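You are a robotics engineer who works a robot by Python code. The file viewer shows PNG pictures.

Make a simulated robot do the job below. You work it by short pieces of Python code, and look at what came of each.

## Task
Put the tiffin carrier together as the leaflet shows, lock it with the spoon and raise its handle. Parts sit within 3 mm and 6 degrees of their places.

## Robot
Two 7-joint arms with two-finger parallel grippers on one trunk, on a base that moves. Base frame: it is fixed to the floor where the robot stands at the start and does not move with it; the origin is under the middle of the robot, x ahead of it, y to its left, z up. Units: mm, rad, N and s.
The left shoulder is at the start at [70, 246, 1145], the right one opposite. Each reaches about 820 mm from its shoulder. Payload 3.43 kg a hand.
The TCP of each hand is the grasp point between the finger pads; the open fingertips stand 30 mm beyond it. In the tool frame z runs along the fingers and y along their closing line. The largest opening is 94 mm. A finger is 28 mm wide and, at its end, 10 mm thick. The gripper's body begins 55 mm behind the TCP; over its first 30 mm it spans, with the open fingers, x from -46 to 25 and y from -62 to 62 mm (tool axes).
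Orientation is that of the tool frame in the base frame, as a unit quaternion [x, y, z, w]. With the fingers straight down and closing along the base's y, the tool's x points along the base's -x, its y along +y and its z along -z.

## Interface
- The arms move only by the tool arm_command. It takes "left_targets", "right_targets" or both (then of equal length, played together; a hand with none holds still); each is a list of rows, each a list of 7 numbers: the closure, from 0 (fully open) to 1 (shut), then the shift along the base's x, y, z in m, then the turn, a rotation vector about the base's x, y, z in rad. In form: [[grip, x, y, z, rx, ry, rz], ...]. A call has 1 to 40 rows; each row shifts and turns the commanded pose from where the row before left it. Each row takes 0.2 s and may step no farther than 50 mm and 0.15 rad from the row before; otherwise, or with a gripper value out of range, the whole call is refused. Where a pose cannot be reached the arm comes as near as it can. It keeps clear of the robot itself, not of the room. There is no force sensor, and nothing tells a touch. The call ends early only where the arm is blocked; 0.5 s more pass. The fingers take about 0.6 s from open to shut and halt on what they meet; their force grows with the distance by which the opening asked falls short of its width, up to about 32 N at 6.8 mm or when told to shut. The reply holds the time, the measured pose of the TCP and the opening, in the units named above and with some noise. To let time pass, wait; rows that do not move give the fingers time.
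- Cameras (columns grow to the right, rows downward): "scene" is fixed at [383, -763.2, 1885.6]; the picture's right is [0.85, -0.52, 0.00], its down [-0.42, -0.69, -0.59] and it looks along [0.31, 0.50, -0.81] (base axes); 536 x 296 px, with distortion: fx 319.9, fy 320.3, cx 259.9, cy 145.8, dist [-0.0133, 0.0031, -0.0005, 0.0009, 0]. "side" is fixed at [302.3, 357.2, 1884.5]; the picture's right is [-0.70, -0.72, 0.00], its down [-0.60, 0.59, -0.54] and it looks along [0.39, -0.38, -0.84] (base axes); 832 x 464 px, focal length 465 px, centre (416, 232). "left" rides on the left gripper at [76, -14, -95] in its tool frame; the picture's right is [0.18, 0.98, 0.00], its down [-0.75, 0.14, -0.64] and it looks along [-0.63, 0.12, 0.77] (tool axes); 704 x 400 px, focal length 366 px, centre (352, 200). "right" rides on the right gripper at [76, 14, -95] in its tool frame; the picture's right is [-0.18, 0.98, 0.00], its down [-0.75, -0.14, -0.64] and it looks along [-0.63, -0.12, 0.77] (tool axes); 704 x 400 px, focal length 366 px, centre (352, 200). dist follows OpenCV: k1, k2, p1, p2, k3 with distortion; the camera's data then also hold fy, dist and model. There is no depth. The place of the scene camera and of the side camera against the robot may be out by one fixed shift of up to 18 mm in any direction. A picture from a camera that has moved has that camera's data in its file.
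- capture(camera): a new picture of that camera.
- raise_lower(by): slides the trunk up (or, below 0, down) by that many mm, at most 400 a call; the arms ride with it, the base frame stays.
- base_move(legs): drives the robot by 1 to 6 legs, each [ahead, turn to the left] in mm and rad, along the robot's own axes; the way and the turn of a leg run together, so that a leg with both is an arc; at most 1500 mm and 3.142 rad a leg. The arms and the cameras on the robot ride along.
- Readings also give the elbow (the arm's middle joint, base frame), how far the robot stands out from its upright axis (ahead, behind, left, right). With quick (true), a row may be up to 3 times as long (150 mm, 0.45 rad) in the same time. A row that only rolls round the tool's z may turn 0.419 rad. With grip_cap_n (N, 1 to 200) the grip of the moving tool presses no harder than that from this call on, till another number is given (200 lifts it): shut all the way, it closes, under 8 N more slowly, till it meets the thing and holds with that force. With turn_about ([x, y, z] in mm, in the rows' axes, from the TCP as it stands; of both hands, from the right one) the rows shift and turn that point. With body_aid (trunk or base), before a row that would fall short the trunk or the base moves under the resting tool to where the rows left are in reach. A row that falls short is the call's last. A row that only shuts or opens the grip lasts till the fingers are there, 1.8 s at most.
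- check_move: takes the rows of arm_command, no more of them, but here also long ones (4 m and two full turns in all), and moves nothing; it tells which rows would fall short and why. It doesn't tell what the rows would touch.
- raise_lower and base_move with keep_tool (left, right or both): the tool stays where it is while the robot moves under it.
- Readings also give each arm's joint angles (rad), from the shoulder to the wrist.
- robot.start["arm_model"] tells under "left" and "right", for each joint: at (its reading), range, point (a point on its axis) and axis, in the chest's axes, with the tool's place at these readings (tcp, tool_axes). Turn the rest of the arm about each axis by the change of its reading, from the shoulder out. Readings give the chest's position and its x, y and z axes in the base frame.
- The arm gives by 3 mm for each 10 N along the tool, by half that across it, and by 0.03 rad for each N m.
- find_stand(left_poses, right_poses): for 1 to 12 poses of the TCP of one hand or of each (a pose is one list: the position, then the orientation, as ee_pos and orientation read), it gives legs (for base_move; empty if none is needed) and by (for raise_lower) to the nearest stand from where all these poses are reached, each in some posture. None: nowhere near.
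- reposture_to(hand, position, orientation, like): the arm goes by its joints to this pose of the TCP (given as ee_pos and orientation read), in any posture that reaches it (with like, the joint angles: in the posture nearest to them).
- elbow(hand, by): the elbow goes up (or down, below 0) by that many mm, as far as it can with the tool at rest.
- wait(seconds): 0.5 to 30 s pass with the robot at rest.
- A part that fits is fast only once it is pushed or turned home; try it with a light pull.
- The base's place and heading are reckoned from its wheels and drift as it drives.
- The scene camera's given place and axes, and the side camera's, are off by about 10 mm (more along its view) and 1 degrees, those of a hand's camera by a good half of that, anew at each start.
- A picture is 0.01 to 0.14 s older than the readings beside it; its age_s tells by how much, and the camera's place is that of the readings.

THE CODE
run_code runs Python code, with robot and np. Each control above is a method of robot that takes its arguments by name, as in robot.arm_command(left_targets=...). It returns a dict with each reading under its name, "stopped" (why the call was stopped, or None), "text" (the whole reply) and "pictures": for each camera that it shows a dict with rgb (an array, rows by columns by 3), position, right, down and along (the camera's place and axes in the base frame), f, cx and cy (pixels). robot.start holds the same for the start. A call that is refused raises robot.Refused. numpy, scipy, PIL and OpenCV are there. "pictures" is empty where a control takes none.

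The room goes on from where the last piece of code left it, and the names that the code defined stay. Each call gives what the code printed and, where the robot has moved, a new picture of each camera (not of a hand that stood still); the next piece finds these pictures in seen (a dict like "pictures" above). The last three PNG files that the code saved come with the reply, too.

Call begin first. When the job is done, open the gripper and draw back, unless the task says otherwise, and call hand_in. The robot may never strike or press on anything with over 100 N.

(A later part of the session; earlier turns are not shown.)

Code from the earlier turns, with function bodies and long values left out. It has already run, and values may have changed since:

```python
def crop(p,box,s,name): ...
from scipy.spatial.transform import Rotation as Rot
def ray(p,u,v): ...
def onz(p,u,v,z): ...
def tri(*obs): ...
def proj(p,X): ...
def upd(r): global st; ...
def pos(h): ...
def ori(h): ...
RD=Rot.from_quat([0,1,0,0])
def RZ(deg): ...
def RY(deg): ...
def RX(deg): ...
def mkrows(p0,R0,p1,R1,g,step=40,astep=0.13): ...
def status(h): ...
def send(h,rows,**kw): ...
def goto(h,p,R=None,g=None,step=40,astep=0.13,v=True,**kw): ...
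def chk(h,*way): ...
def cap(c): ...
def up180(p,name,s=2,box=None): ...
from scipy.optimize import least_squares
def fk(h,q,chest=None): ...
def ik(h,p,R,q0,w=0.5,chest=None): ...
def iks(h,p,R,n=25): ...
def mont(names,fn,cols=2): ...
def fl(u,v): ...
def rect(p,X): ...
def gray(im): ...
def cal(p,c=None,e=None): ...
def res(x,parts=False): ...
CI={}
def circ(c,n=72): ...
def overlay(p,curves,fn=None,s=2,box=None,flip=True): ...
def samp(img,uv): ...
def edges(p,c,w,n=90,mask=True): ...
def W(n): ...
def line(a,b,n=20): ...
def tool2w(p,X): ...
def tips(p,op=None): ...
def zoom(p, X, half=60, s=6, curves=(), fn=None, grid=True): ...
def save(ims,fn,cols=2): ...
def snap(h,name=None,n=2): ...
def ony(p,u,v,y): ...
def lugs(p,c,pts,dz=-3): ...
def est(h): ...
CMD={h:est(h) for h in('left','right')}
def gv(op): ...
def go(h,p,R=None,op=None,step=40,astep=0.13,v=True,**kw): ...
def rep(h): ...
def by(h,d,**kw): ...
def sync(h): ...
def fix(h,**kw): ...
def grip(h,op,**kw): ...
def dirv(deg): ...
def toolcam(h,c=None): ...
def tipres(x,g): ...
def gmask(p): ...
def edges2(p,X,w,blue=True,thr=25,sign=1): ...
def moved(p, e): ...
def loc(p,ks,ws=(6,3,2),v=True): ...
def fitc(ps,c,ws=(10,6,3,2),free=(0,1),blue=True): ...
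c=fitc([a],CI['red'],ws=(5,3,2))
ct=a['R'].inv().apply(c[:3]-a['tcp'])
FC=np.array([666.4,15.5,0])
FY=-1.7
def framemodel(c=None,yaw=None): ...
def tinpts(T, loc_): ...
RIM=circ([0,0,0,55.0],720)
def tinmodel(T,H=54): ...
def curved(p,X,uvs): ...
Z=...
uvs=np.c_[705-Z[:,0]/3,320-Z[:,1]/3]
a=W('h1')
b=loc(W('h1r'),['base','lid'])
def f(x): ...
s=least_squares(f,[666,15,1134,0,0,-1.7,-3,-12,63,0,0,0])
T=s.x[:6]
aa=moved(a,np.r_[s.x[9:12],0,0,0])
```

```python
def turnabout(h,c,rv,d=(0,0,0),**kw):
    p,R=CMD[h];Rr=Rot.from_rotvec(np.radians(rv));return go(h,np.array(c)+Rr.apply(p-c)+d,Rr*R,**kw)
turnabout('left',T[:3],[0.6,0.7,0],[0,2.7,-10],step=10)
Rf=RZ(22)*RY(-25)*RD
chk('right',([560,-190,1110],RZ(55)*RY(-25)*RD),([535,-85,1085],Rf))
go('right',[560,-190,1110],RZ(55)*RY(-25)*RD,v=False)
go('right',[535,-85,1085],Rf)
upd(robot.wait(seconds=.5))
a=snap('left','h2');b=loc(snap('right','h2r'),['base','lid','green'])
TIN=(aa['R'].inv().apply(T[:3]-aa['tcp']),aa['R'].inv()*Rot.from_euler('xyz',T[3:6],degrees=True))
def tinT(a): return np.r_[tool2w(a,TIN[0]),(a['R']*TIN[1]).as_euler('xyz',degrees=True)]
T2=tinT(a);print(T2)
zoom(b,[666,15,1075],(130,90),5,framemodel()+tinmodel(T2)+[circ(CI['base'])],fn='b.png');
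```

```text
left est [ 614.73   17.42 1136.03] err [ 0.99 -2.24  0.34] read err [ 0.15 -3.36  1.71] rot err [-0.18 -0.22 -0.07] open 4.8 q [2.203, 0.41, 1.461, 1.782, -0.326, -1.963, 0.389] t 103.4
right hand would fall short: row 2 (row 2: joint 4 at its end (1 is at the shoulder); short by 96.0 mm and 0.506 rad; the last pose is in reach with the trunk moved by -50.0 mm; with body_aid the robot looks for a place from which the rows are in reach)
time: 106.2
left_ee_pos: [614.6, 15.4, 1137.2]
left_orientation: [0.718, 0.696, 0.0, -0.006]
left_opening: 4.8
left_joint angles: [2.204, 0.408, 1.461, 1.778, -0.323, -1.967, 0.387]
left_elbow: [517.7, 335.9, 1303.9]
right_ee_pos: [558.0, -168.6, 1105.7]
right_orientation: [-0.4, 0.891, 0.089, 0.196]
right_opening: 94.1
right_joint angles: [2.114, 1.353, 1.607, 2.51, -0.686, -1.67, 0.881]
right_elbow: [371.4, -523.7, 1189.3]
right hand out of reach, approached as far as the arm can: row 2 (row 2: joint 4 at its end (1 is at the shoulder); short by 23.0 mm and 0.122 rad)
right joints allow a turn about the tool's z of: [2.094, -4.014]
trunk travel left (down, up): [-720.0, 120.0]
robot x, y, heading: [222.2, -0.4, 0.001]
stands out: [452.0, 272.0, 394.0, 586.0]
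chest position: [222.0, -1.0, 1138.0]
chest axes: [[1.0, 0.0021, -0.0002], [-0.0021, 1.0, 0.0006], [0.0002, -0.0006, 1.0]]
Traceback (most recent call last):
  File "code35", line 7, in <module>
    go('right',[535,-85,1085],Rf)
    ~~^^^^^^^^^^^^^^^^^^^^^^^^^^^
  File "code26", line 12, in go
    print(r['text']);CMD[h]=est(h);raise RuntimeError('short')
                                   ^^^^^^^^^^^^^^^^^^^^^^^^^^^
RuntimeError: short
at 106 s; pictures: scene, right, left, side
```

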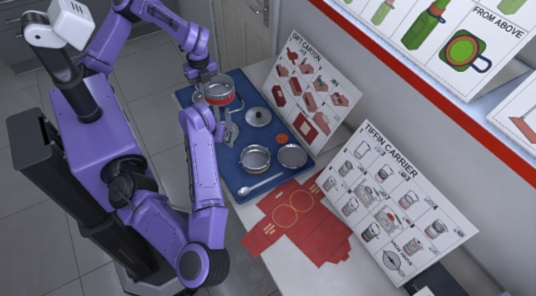

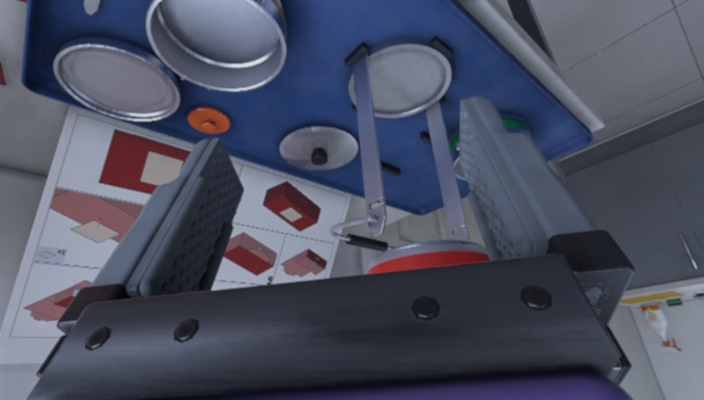

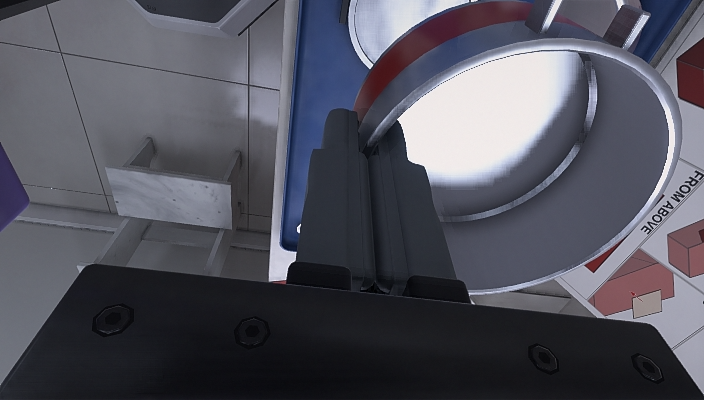

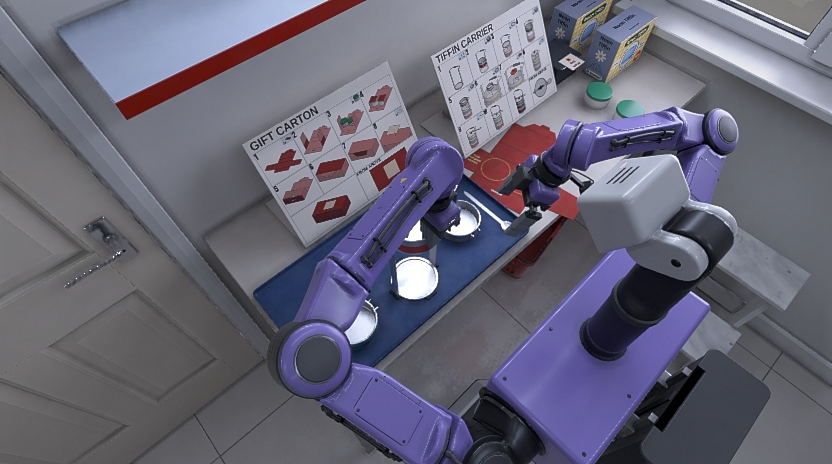

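```python
Rf=RZ(48)*RY(-24)*RD
chk('right',([585,-110,1150],Rf))
go('right',[585,-110,1150],Rf)
upd(robot.wait(seconds=.5))
a=snap('left','h2');b=loc(snap('right','h2r'),['base','lid','green'])
TIN=(aa['R'].inv().apply(T[:3]-aa['tcp']),aa['R'].inv()*Rot.from_euler('xyz',T[3:6],degrees=True))
def tinT(a): return np.r_[tool2w(a,TIN[0]),(a['R']*TIN[1]).as_euler('xyz',degrees=True)]
def tinmodel(T,H=None):
    o=[tinpts(T,RIM[::6])]
    if H: o.append(tinpts(T,RIM[::6]-[0,0,H]))
    for sx in(1,-1):
        for sy in(1,-1):
            o+=[tinpts(T,line([sx*12.4,sy*54,-5],[sx*12.4,sy*63,-5],5)),tinpts(T,line([sx*12.4,sy*63,-5],[sx*12.4,sy*63,-14.3],5))]
    return o
T2=tinT(a);print(T2)
zoom(b,[666,15,1075],(130,90),5,framemodel()+tinmodel(T2,45)+[circ(CI['base'])],fn='b.png');
```

```text
every row is in reach
right est [ 585.34 -109.08 1149.03] err [ 0.34  0.92 -0.97] read err [-0.5  0.7 -0.2] rot err [-0.04  0.06  0.28] open 94.1 q [2.136, 1.025, 1.651, 2.302, -0.654, -1.693, 1.023] t 107.3
loc [-0.7  -0.15  0.03 -0.04  0.04  0.09] tcp [ 585.42 -108.78 1148.61] rot vs cmd [-0.05  0.05  0.4 ] {'base': 51, 'lid': 80, 'green': 54} rms 0.25
[ 667.4    13.95 1125.7    -0.48    0.17   -1.64]
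at 108 s; pictures: scene, right, side, b.png
```

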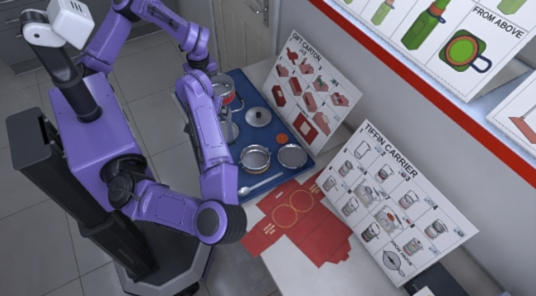

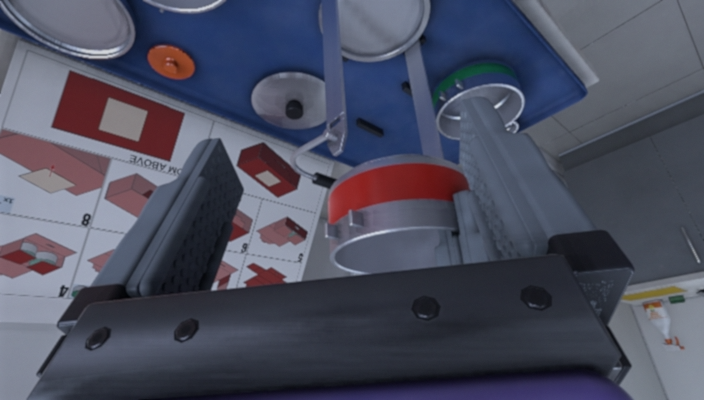

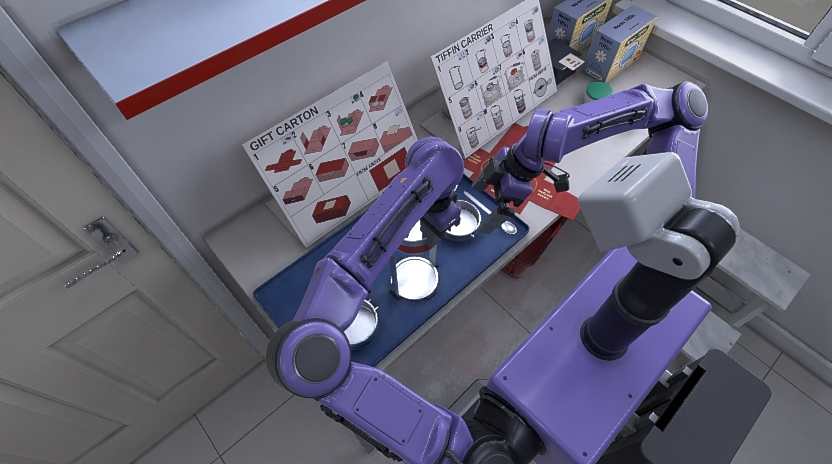

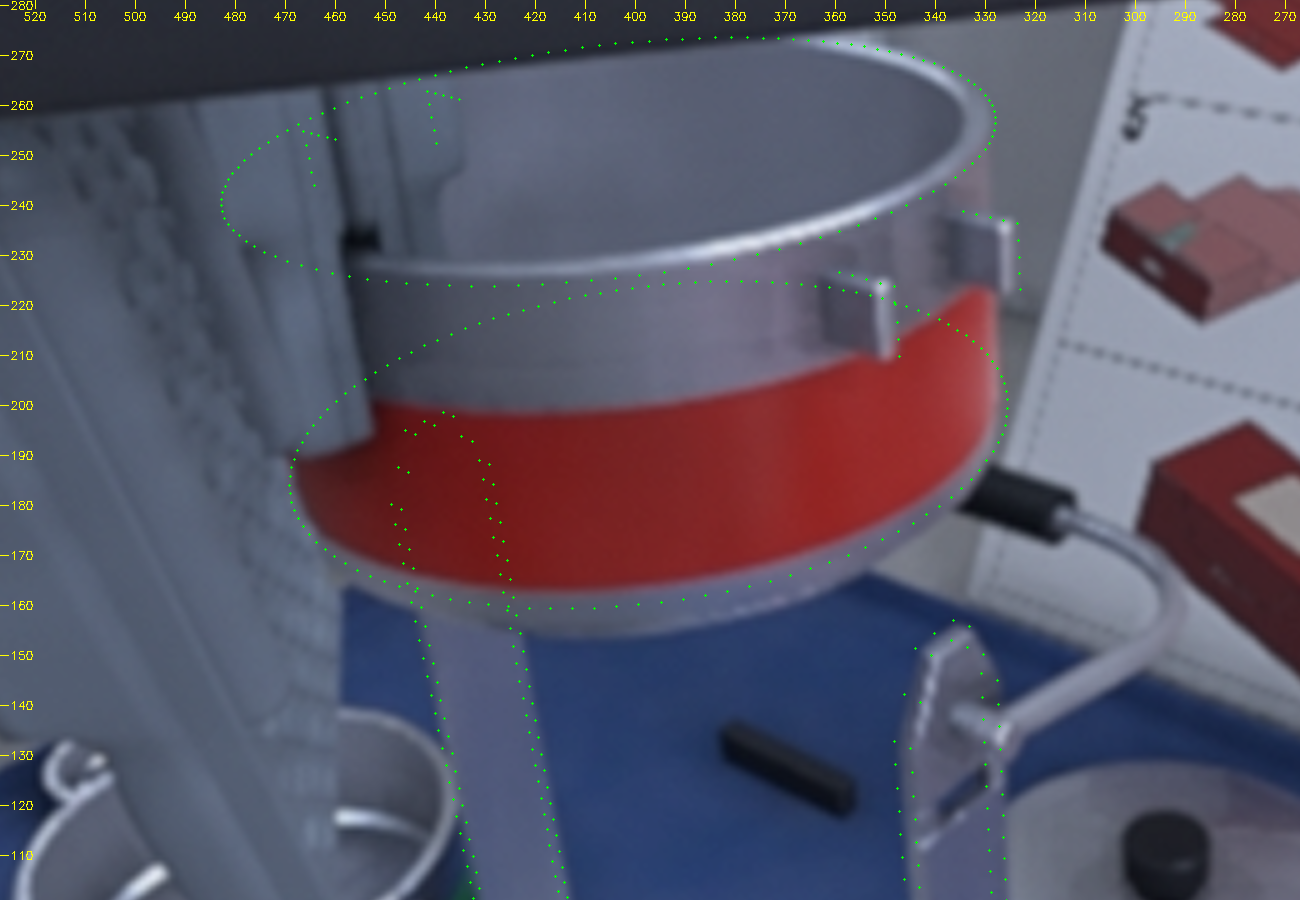

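```python
by('left',[-0.3,0.5,-20],step=8,v=False)
by('left',[0,0,-22],step=8)
upd(robot.wait(seconds=.5))
a=snap('left','h3');b=loc(snap('right','h3r'),['base','lid','green'])
T2=tinT(a);print(T2)
zoom(b,[666,-40,1060],(50,50),9,framemodel()+tinmodel(T2),fn='b.png')
zoom(a,(590,50),(90,50),7,framemodel()+tinmodel(T2),fn='a.png');
```

```text
left est [ 613.56   19.05 1094.2 ] err [ 0.12 -1.11  0.51] read err [-0.35 -2.46  0.41] rot err [-0.14 -0.14  0.  ] open 4.8 q [2.126, 0.429, 1.438, 1.859, -0.454, -1.874, 0.38] t 110.0
loc [-0.27 -0.03 -1.04 -0.1   0.09  0.12] tcp [ 585.11 -108.9  1148.35] rot vs cmd [ 0.   -0.    0.38] {'base': 51, 'lid': 77, 'green': 41} rms 0.22
[ 667.22   17.65 1084.05   -0.48    0.13   -1.45]
at 111 s; pictures: scene, left, side, b.png, a.png
```

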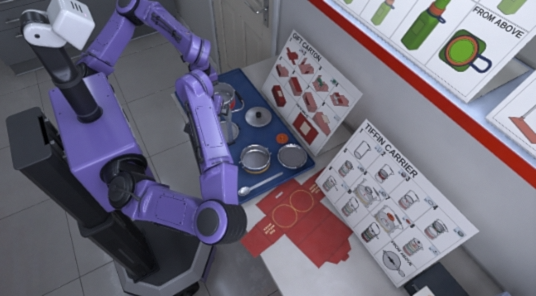

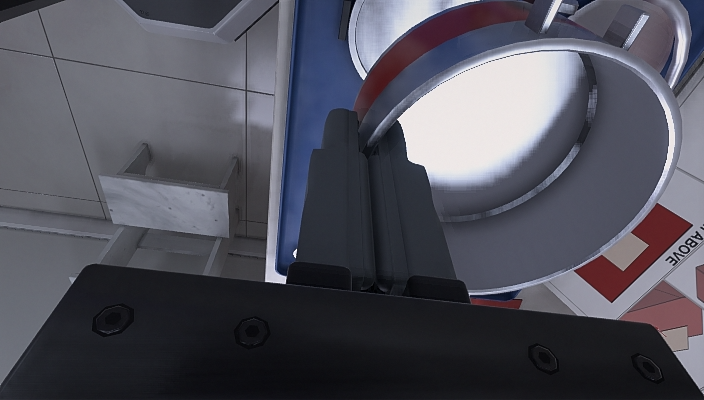

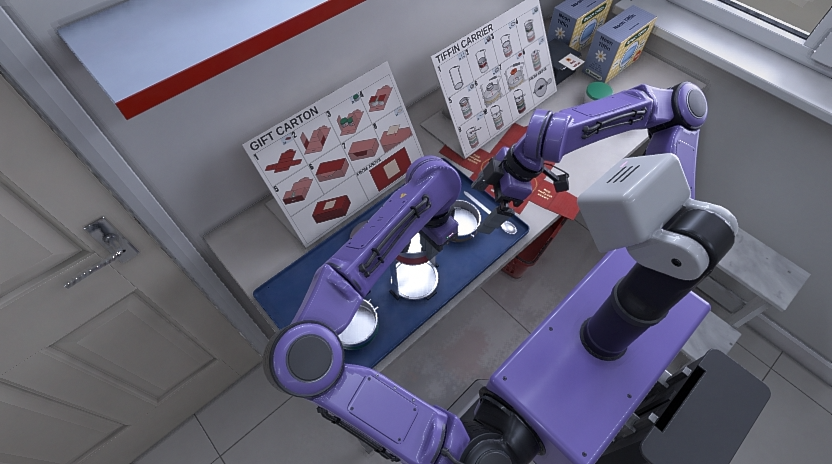

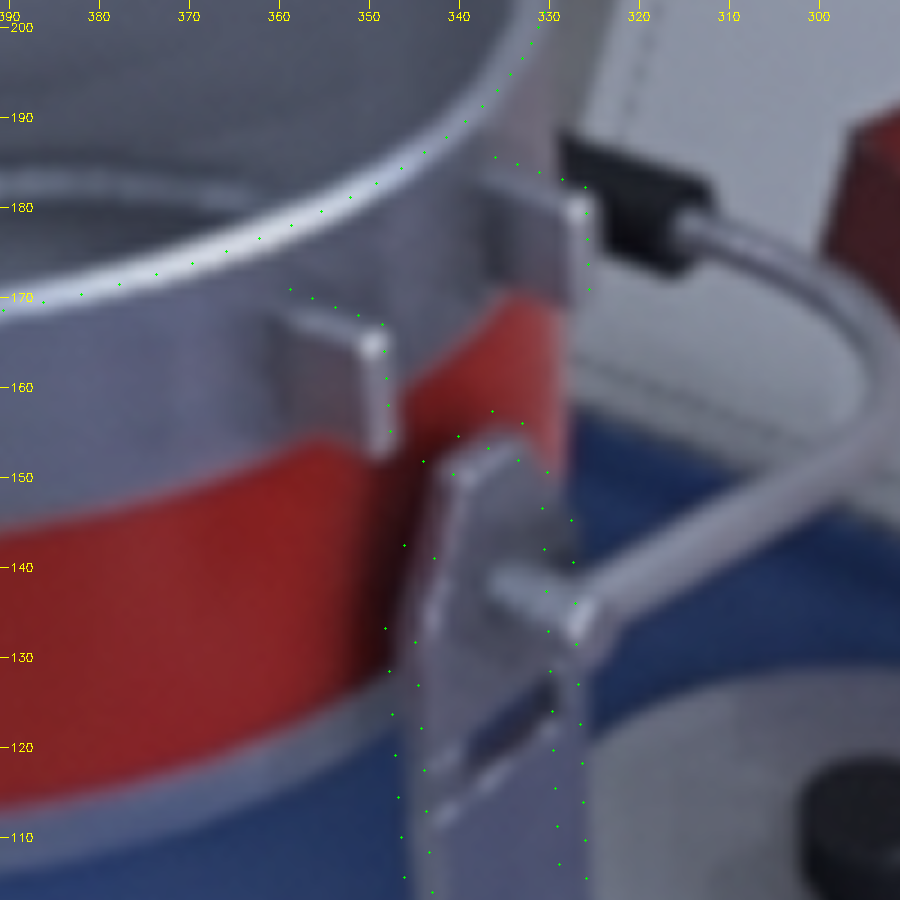

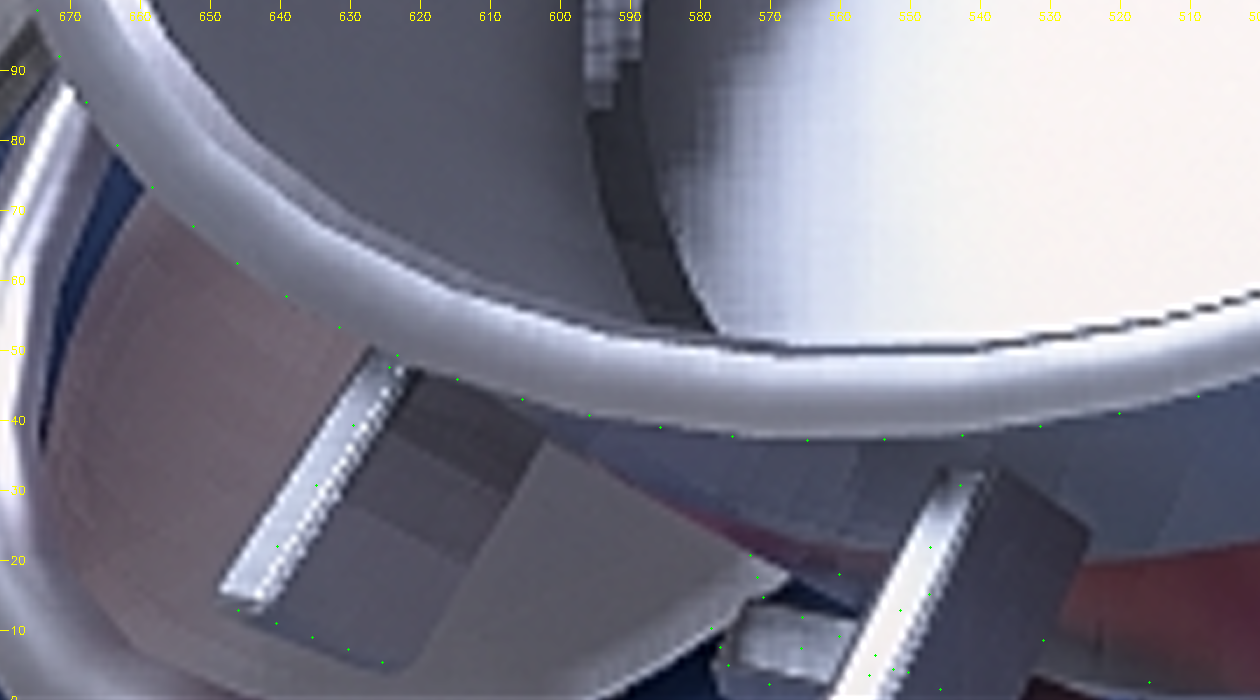

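```python
go('right',[620,-150,1130],RZ(70)*RY(-27)*RD,v=False)
go('right',[663,-110,1105],RZ(88)*RY(-30)*RD)
upd(robot.wait(seconds=.5))
a=snap('left','h4');b2=loc(snap('right','h4r'),['base','lid'])
T2=tinT(a);print(T2,pos('left'))
zoom(b2,[666,-44,1060],(50,50),9,framemodel()+tinmodel(T2),fn='b.png')
zoom(a,(570,25),(40,25),12,framemodel()+tinmodel(T2),fn='a.png');
```

```text
right est [ 665.31 -110.02 1103.49] err [ 2.31 -0.02 -1.51] read err [ 2.3  0.1 -1.1] rot err [-0.2   0.19  0.11] open 94.1 q [1.785, 0.976, 1.707, 1.979, -0.602, -1.613, -0.012] t 113.0
loc [ 0.15 -0.1  -0.28 -0.06  0.03 -0.03] tcp [ 665.44 -109.8  1103.11] rot vs cmd [-0.31  0.18  0.09] {'base': 40, 'lid': 86} rms 0.2
[ 667.12   17.54 1084.16   -0.48    0.12   -1.46] [ 613.    17.8 1094. ]
at 113 s; pictures: scene, right, side, b.png, a.png
```

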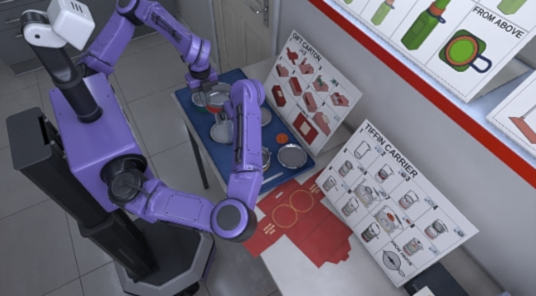

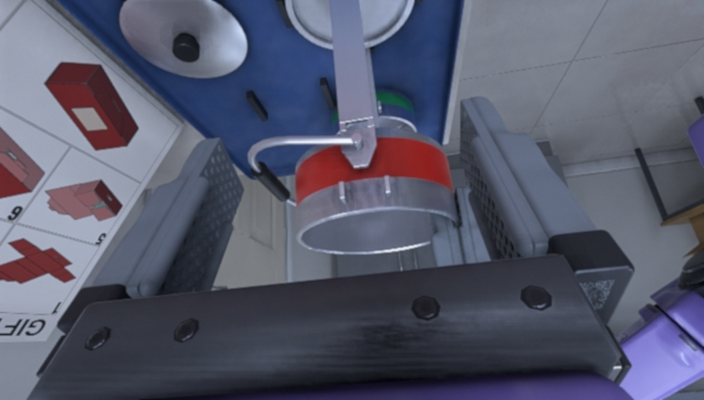

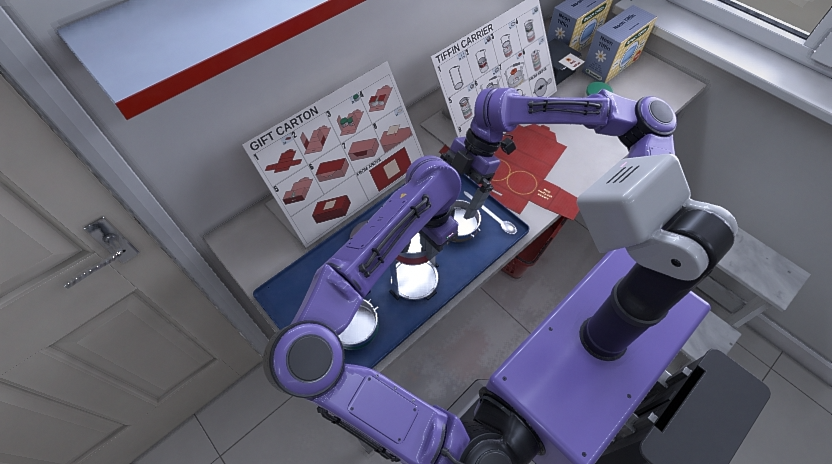

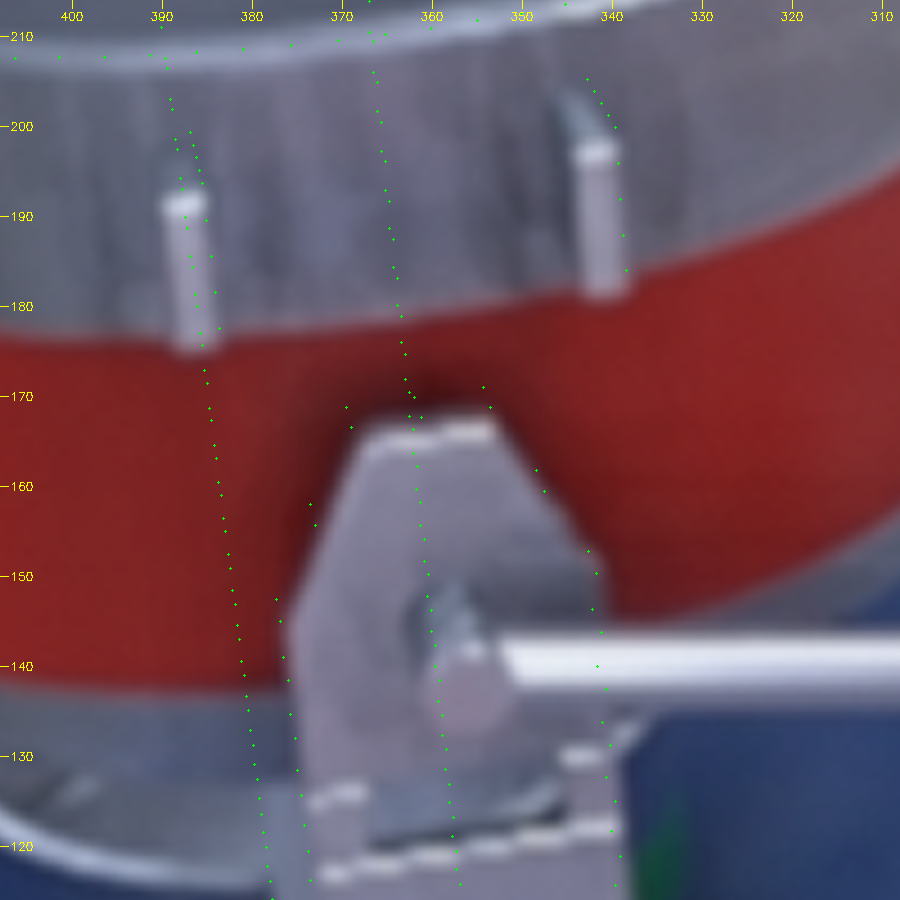

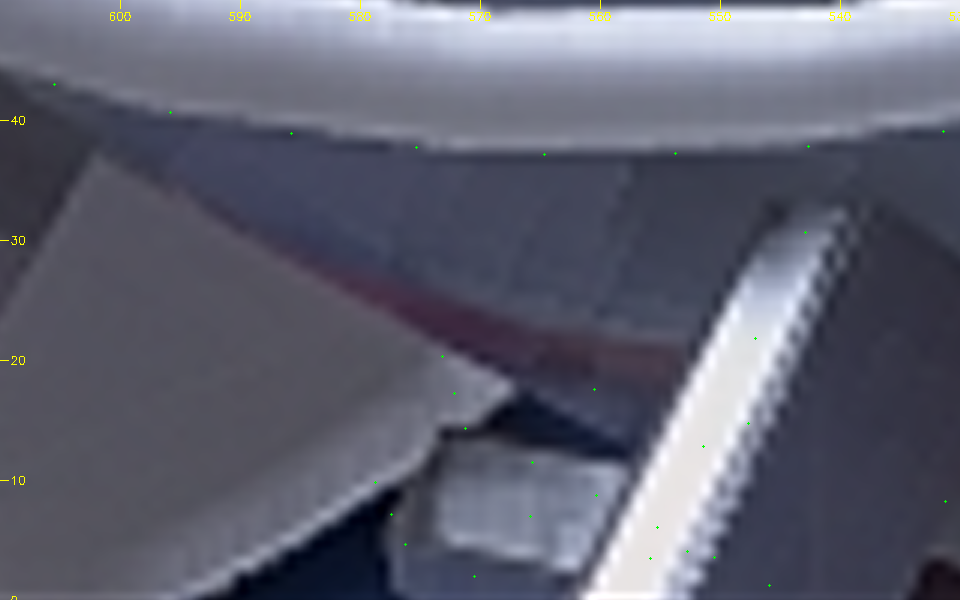

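```python
turnabout('left',T2[:3],[0.2,0,0.8],[0,-1.6,-8],step=4)
a=snap('left','h5');b2=W('h4r');b=loc(snap('right','h5r'),['base','lid']);T3=tinT(a);print(T3)
ims=[zoom(b,[666,-44,1050],(50,50),7,tinmodel(T3)),zoom(a,(600,50),(50,50),7,framemodel())]
by('left',[0,0,-12],step=4)
a=snap('left','h6');b=loc(snap('right','h6r'),['base','lid']);T3=tinT(a);print(T3)
ims+=[zoom(b,[666,-44,1050],(50,50),7,tinmodel(T3)),zoom(a,(600,50),(50,50),7,framemodel())]
save(ims,'a.png')
```

```text
left est [ 613.9    16.94 1086.54] err [ 0.49 -0.84  0.84] read err [-0.01 -2.88  1.5 ] rot err [ 0.1  -0.35 -0.36] open 4.8 q [2.121, 0.417, 1.426, 1.864, -0.473, -1.857, 0.389] t 114.6
loc [ 0.19 -0.11 -0.3  -0.06  0.02 -0.03] tcp [ 665.53 -109.72 1103.08] rot vs cmd [-0.32  0.17  0.07] {'base': 41, 'lid': 84} rms 0.2
[ 667.61   16.16 1076.38   -0.08   -0.09   -1.02]
left est [ 612.74   15.73 1075.04] err [-0.67 -2.05  1.34] read err [ 0.29 -2.38  2.5 ] rot err [ 0.18 -0.34 -0.14] open 4.8 q [2.093, 0.421, 1.428, 1.878, -0.508, -1.845, 0.401] t 115.6
loc [ 0.52  0.04 -0.24 -0.04 -0.02 -0.05] tcp [ 665.63 -110.43 1103.8 ] rot vs cmd [-0.26  0.16  0.11] {'base': 40, 'lid': 84} rms 0.21
[ 665.81   14.39 1064.61   -0.01   -0.03   -0.86]
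at 116 s; pictures: scene, left, side, a.png
```

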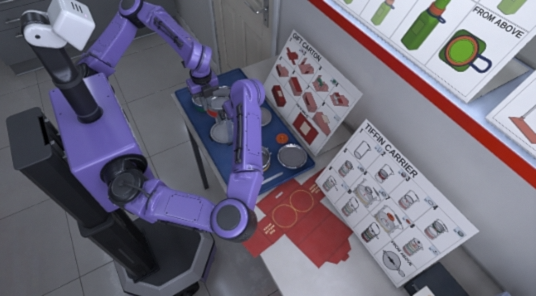

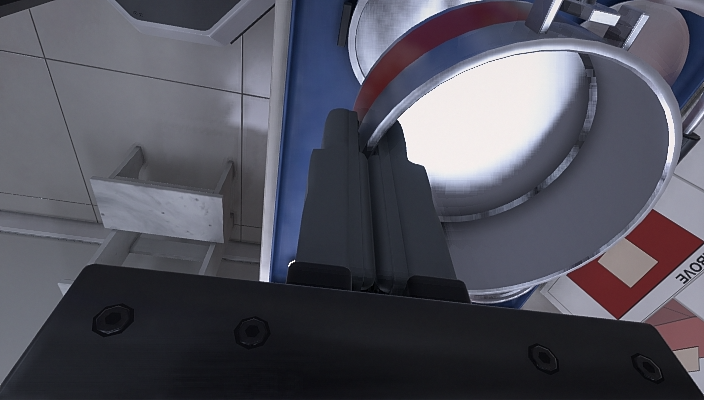

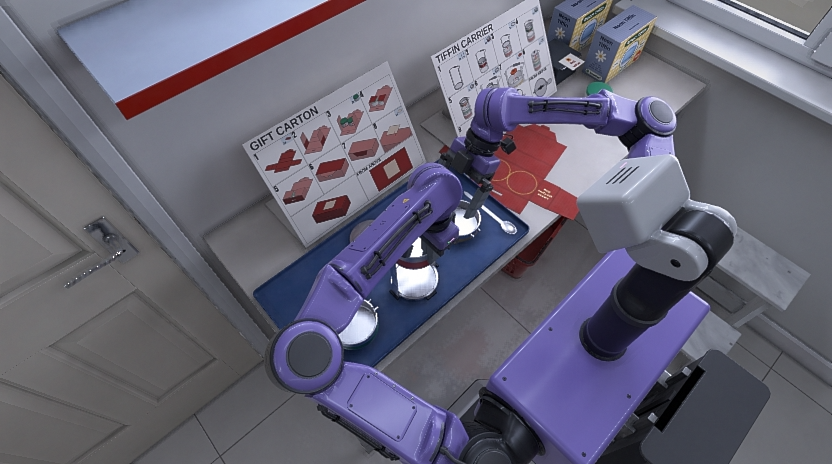

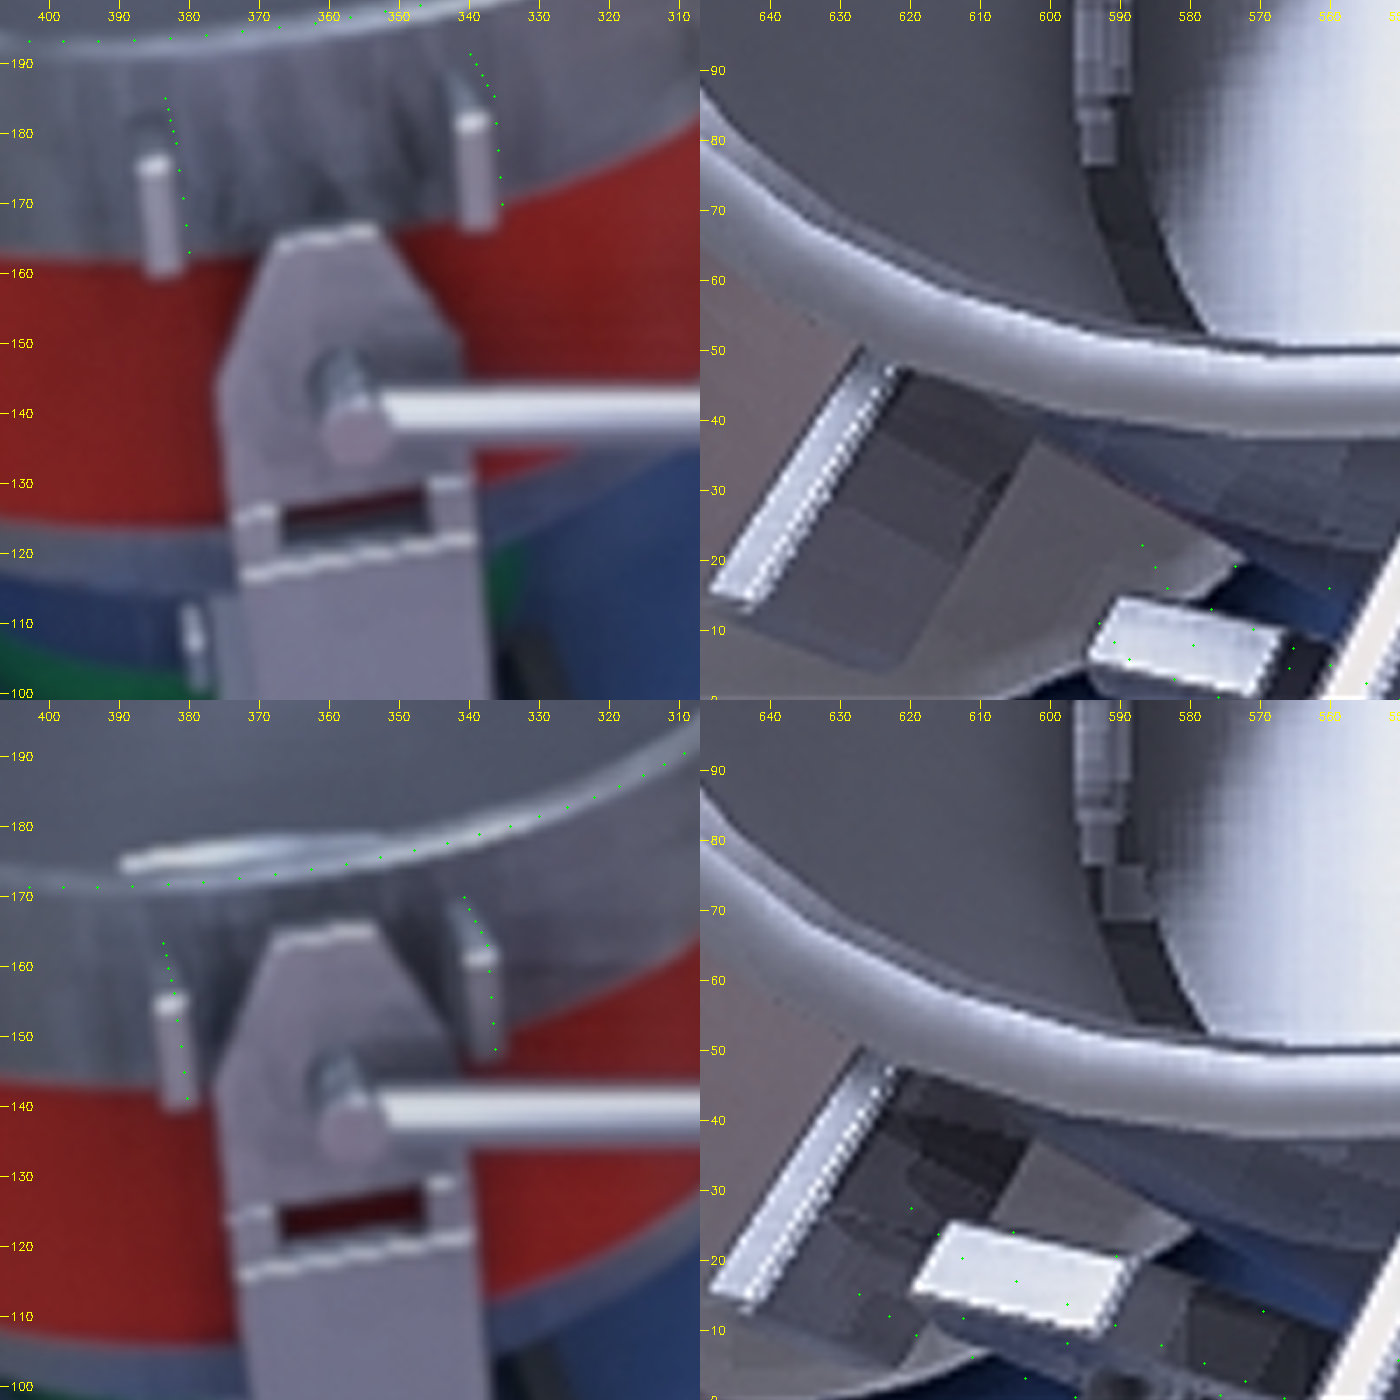

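```python
def tiprel(a,T,corners,zs=(1061.5,1062.5,1063.5)):
    for z in zs:
        X=np.array([onz(a,u,v,z) for u,v in corners]);L=Rot.from_euler('xyz',T[3:6],degrees=True).inv().apply(X-T[:3]);print(z,L.mean(0),np.linalg.norm(X[0]-X[1]),np.linalg.norm(X[1]-X[2]))
tiprel(a,T3,[(614,25.5),(588,20),(593,9.5),(619.5,15.5)])
by('left',[0,0,-12],step=3)
a=snap('left','h7');b=snap('right','h7r');T3=tinT(a);print(T3)
ims=[zoom(b,[666,-44,1040],(50,50),7),zoom(a,(620,50),(50,50),7)]
save(ims,'a.png')
```

```text
1061.5 [ 0.73 60.12 -3.1 ] 7.61032898902895 2.522230723890643
1062.5 [ 0.06 60.22 -2.1 ] 7.537652824730664 2.498144241591098
1063.5 [-0.6  60.32 -1.1 ] 7.4649766604322645 2.4740577592915622
left est [ 613.18   17.2  1063.12] err [-0.23 -0.57  1.43] read err [ 0.39 -2.28  2.9 ] rot err [ 0.11 -0.18  0.12] open 4.8 q [2.077, 0.424, 1.415, 1.895, -0.539, -1.819, 0.4] t 116.8
[ 666.39   16.73 1052.44   -0.07    0.1    -0.56]
at 117 s; pictures: scene, left, side, a.png
```

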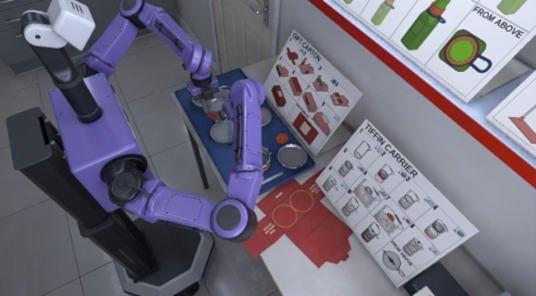

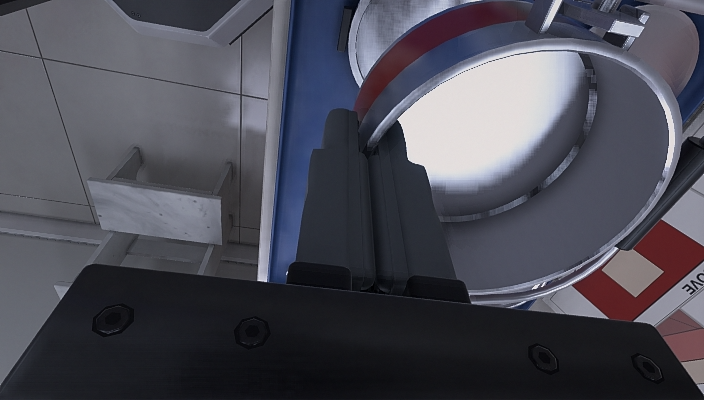

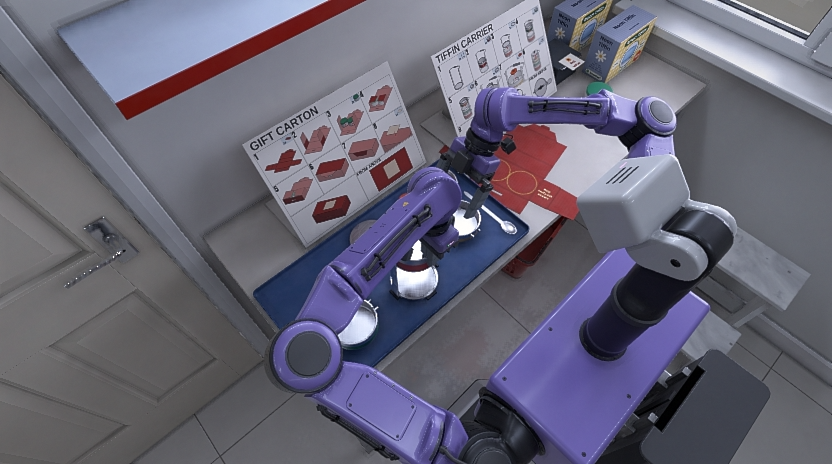

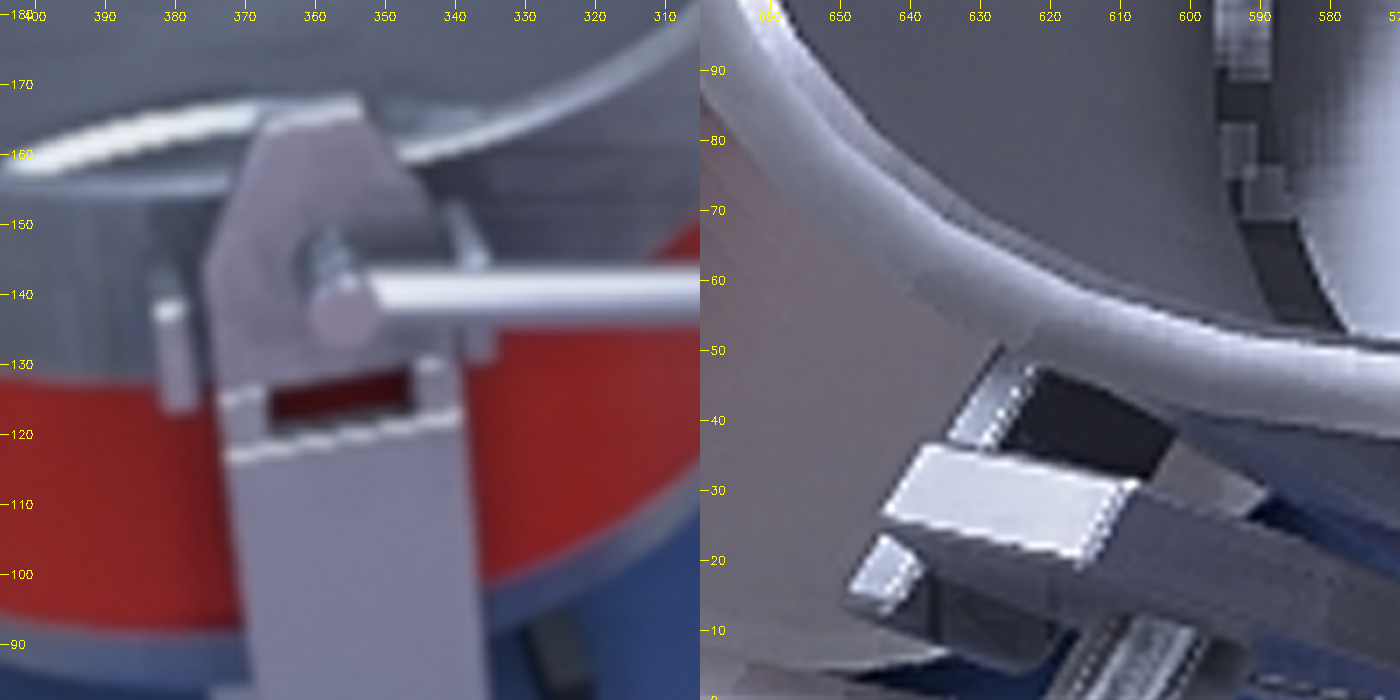

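```python
by('left',[0,0.3,-60],step=10)
b=snap('right','h8r');a=snap('left','h8');print(tinT(a))
zoom(b,(370,150),(130,130),4,framemodel(),fn='a.png');
```

```text
left est [ 613.97   16.48 1002.21] err [ 0.56 -1.6   0.52] read err [ 1.09 -2.08  1.3 ] rot err [ 0.18 -0.2   0.1 ] open 4.8 q [1.96, 0.421, 1.358, 1.946, -0.73, -1.703, 0.391] t 118.8
[667.22  15.48 991.85   0.02   0.07  -0.57]
at 119 s; pictures: scene, left, side, a.png
```

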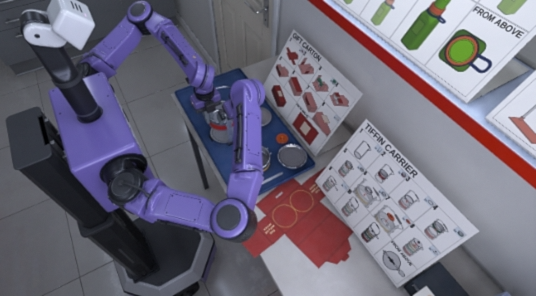

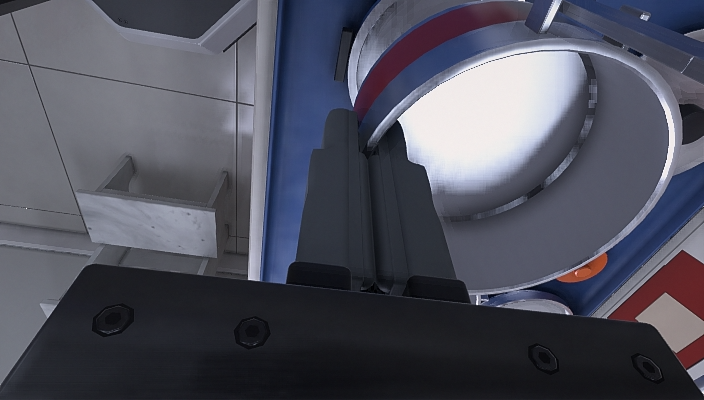

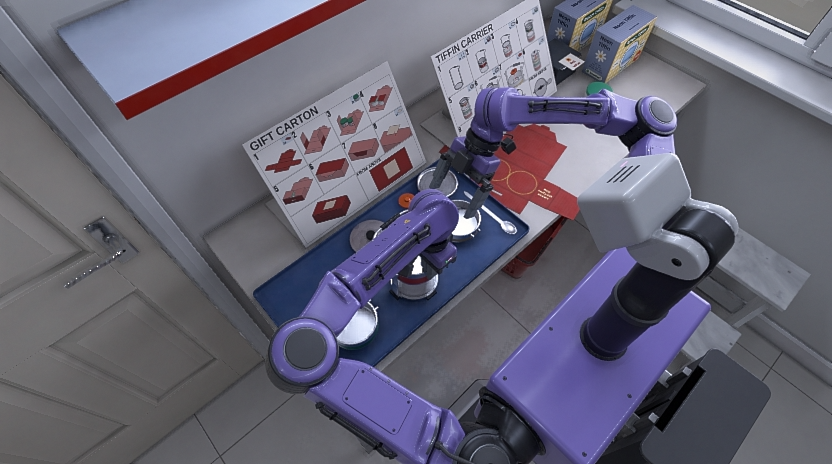

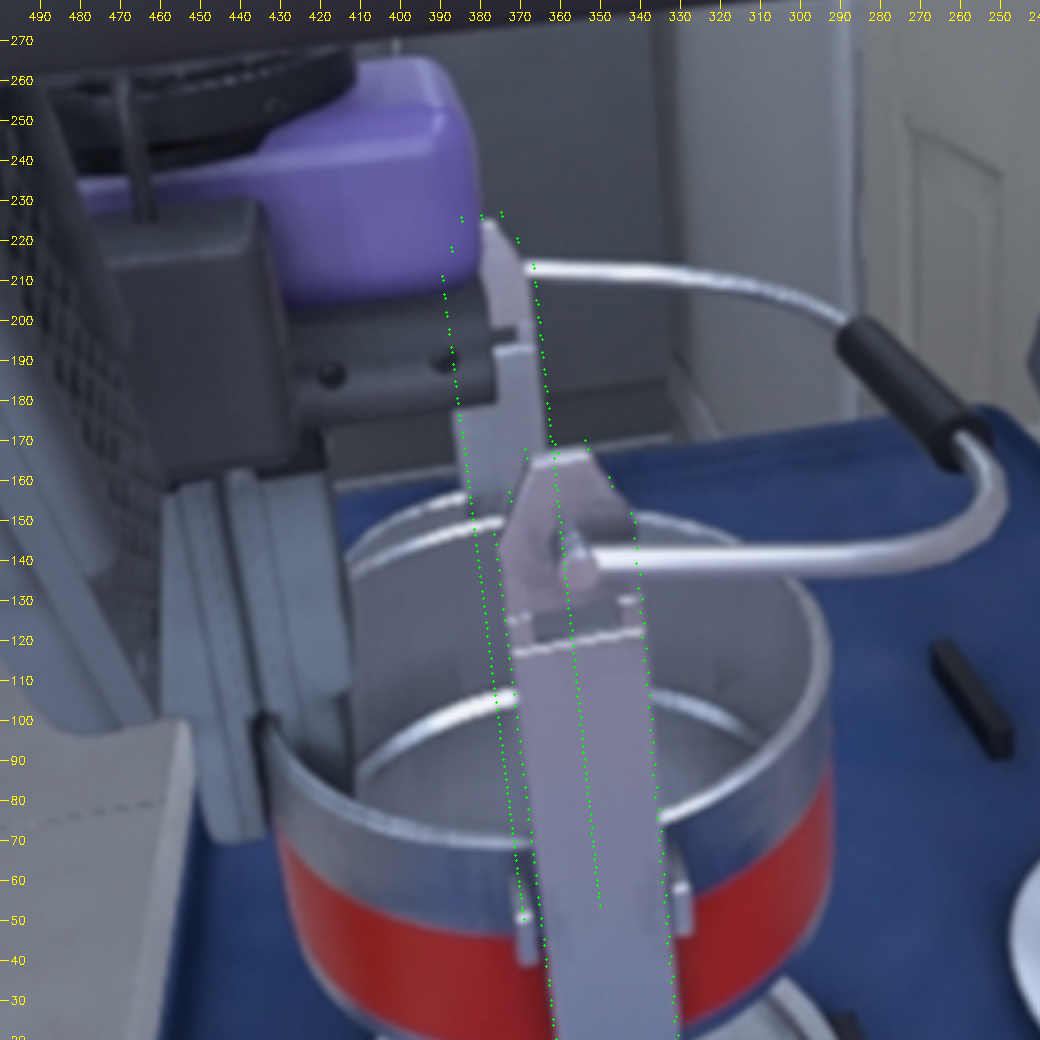

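```python
go('right',[665,-140,1030],RZ(88)*RY(-18)*RD)
by('left',[0,0,-60],step=10)
b=loc(snap('right','h9r'),['base','lid']);a=snap('left','h9');T3=tinT(a);print(T3)
zoom(b,[666,15,900],(110,90),5,tinmodel(T3,54)+[circ(CI['base'])],fn='a.png');
```

```text
right est [ 668.12 -138.83 1029.88] err [ 3.12  1.17 -0.12] read err [3.6 0.5 0.2] rot err [-0.13  0.09  0.14] open 94.1 q [1.759, 0.984, 1.578, 2.019, -0.749, -1.677, 0.01] t 120.0
left est [613.9   16.43 943.54] err [ 0.48 -1.65  1.84] read err [ 0.59 -2.28  2.6 ] rot err [ 0.11 -0.18  0.08] open 4.8 q [1.836, 0.405, 1.293, 1.958, -0.922, -1.6, 0.384] t 121.7
loc [ 1.31 -1.75 -1.57 -0.07 -0.16  0.06] tcp [ 668.89 -140.4  1028.07] rot vs cmd [-0.23 -0.11  0.18] {'base': 46, 'lid': 70} rms 0.28
[667.32  15.44 933.17  -0.08   0.09  -0.61]
at 122 s; pictures: scene, right, left, side, a.png
```

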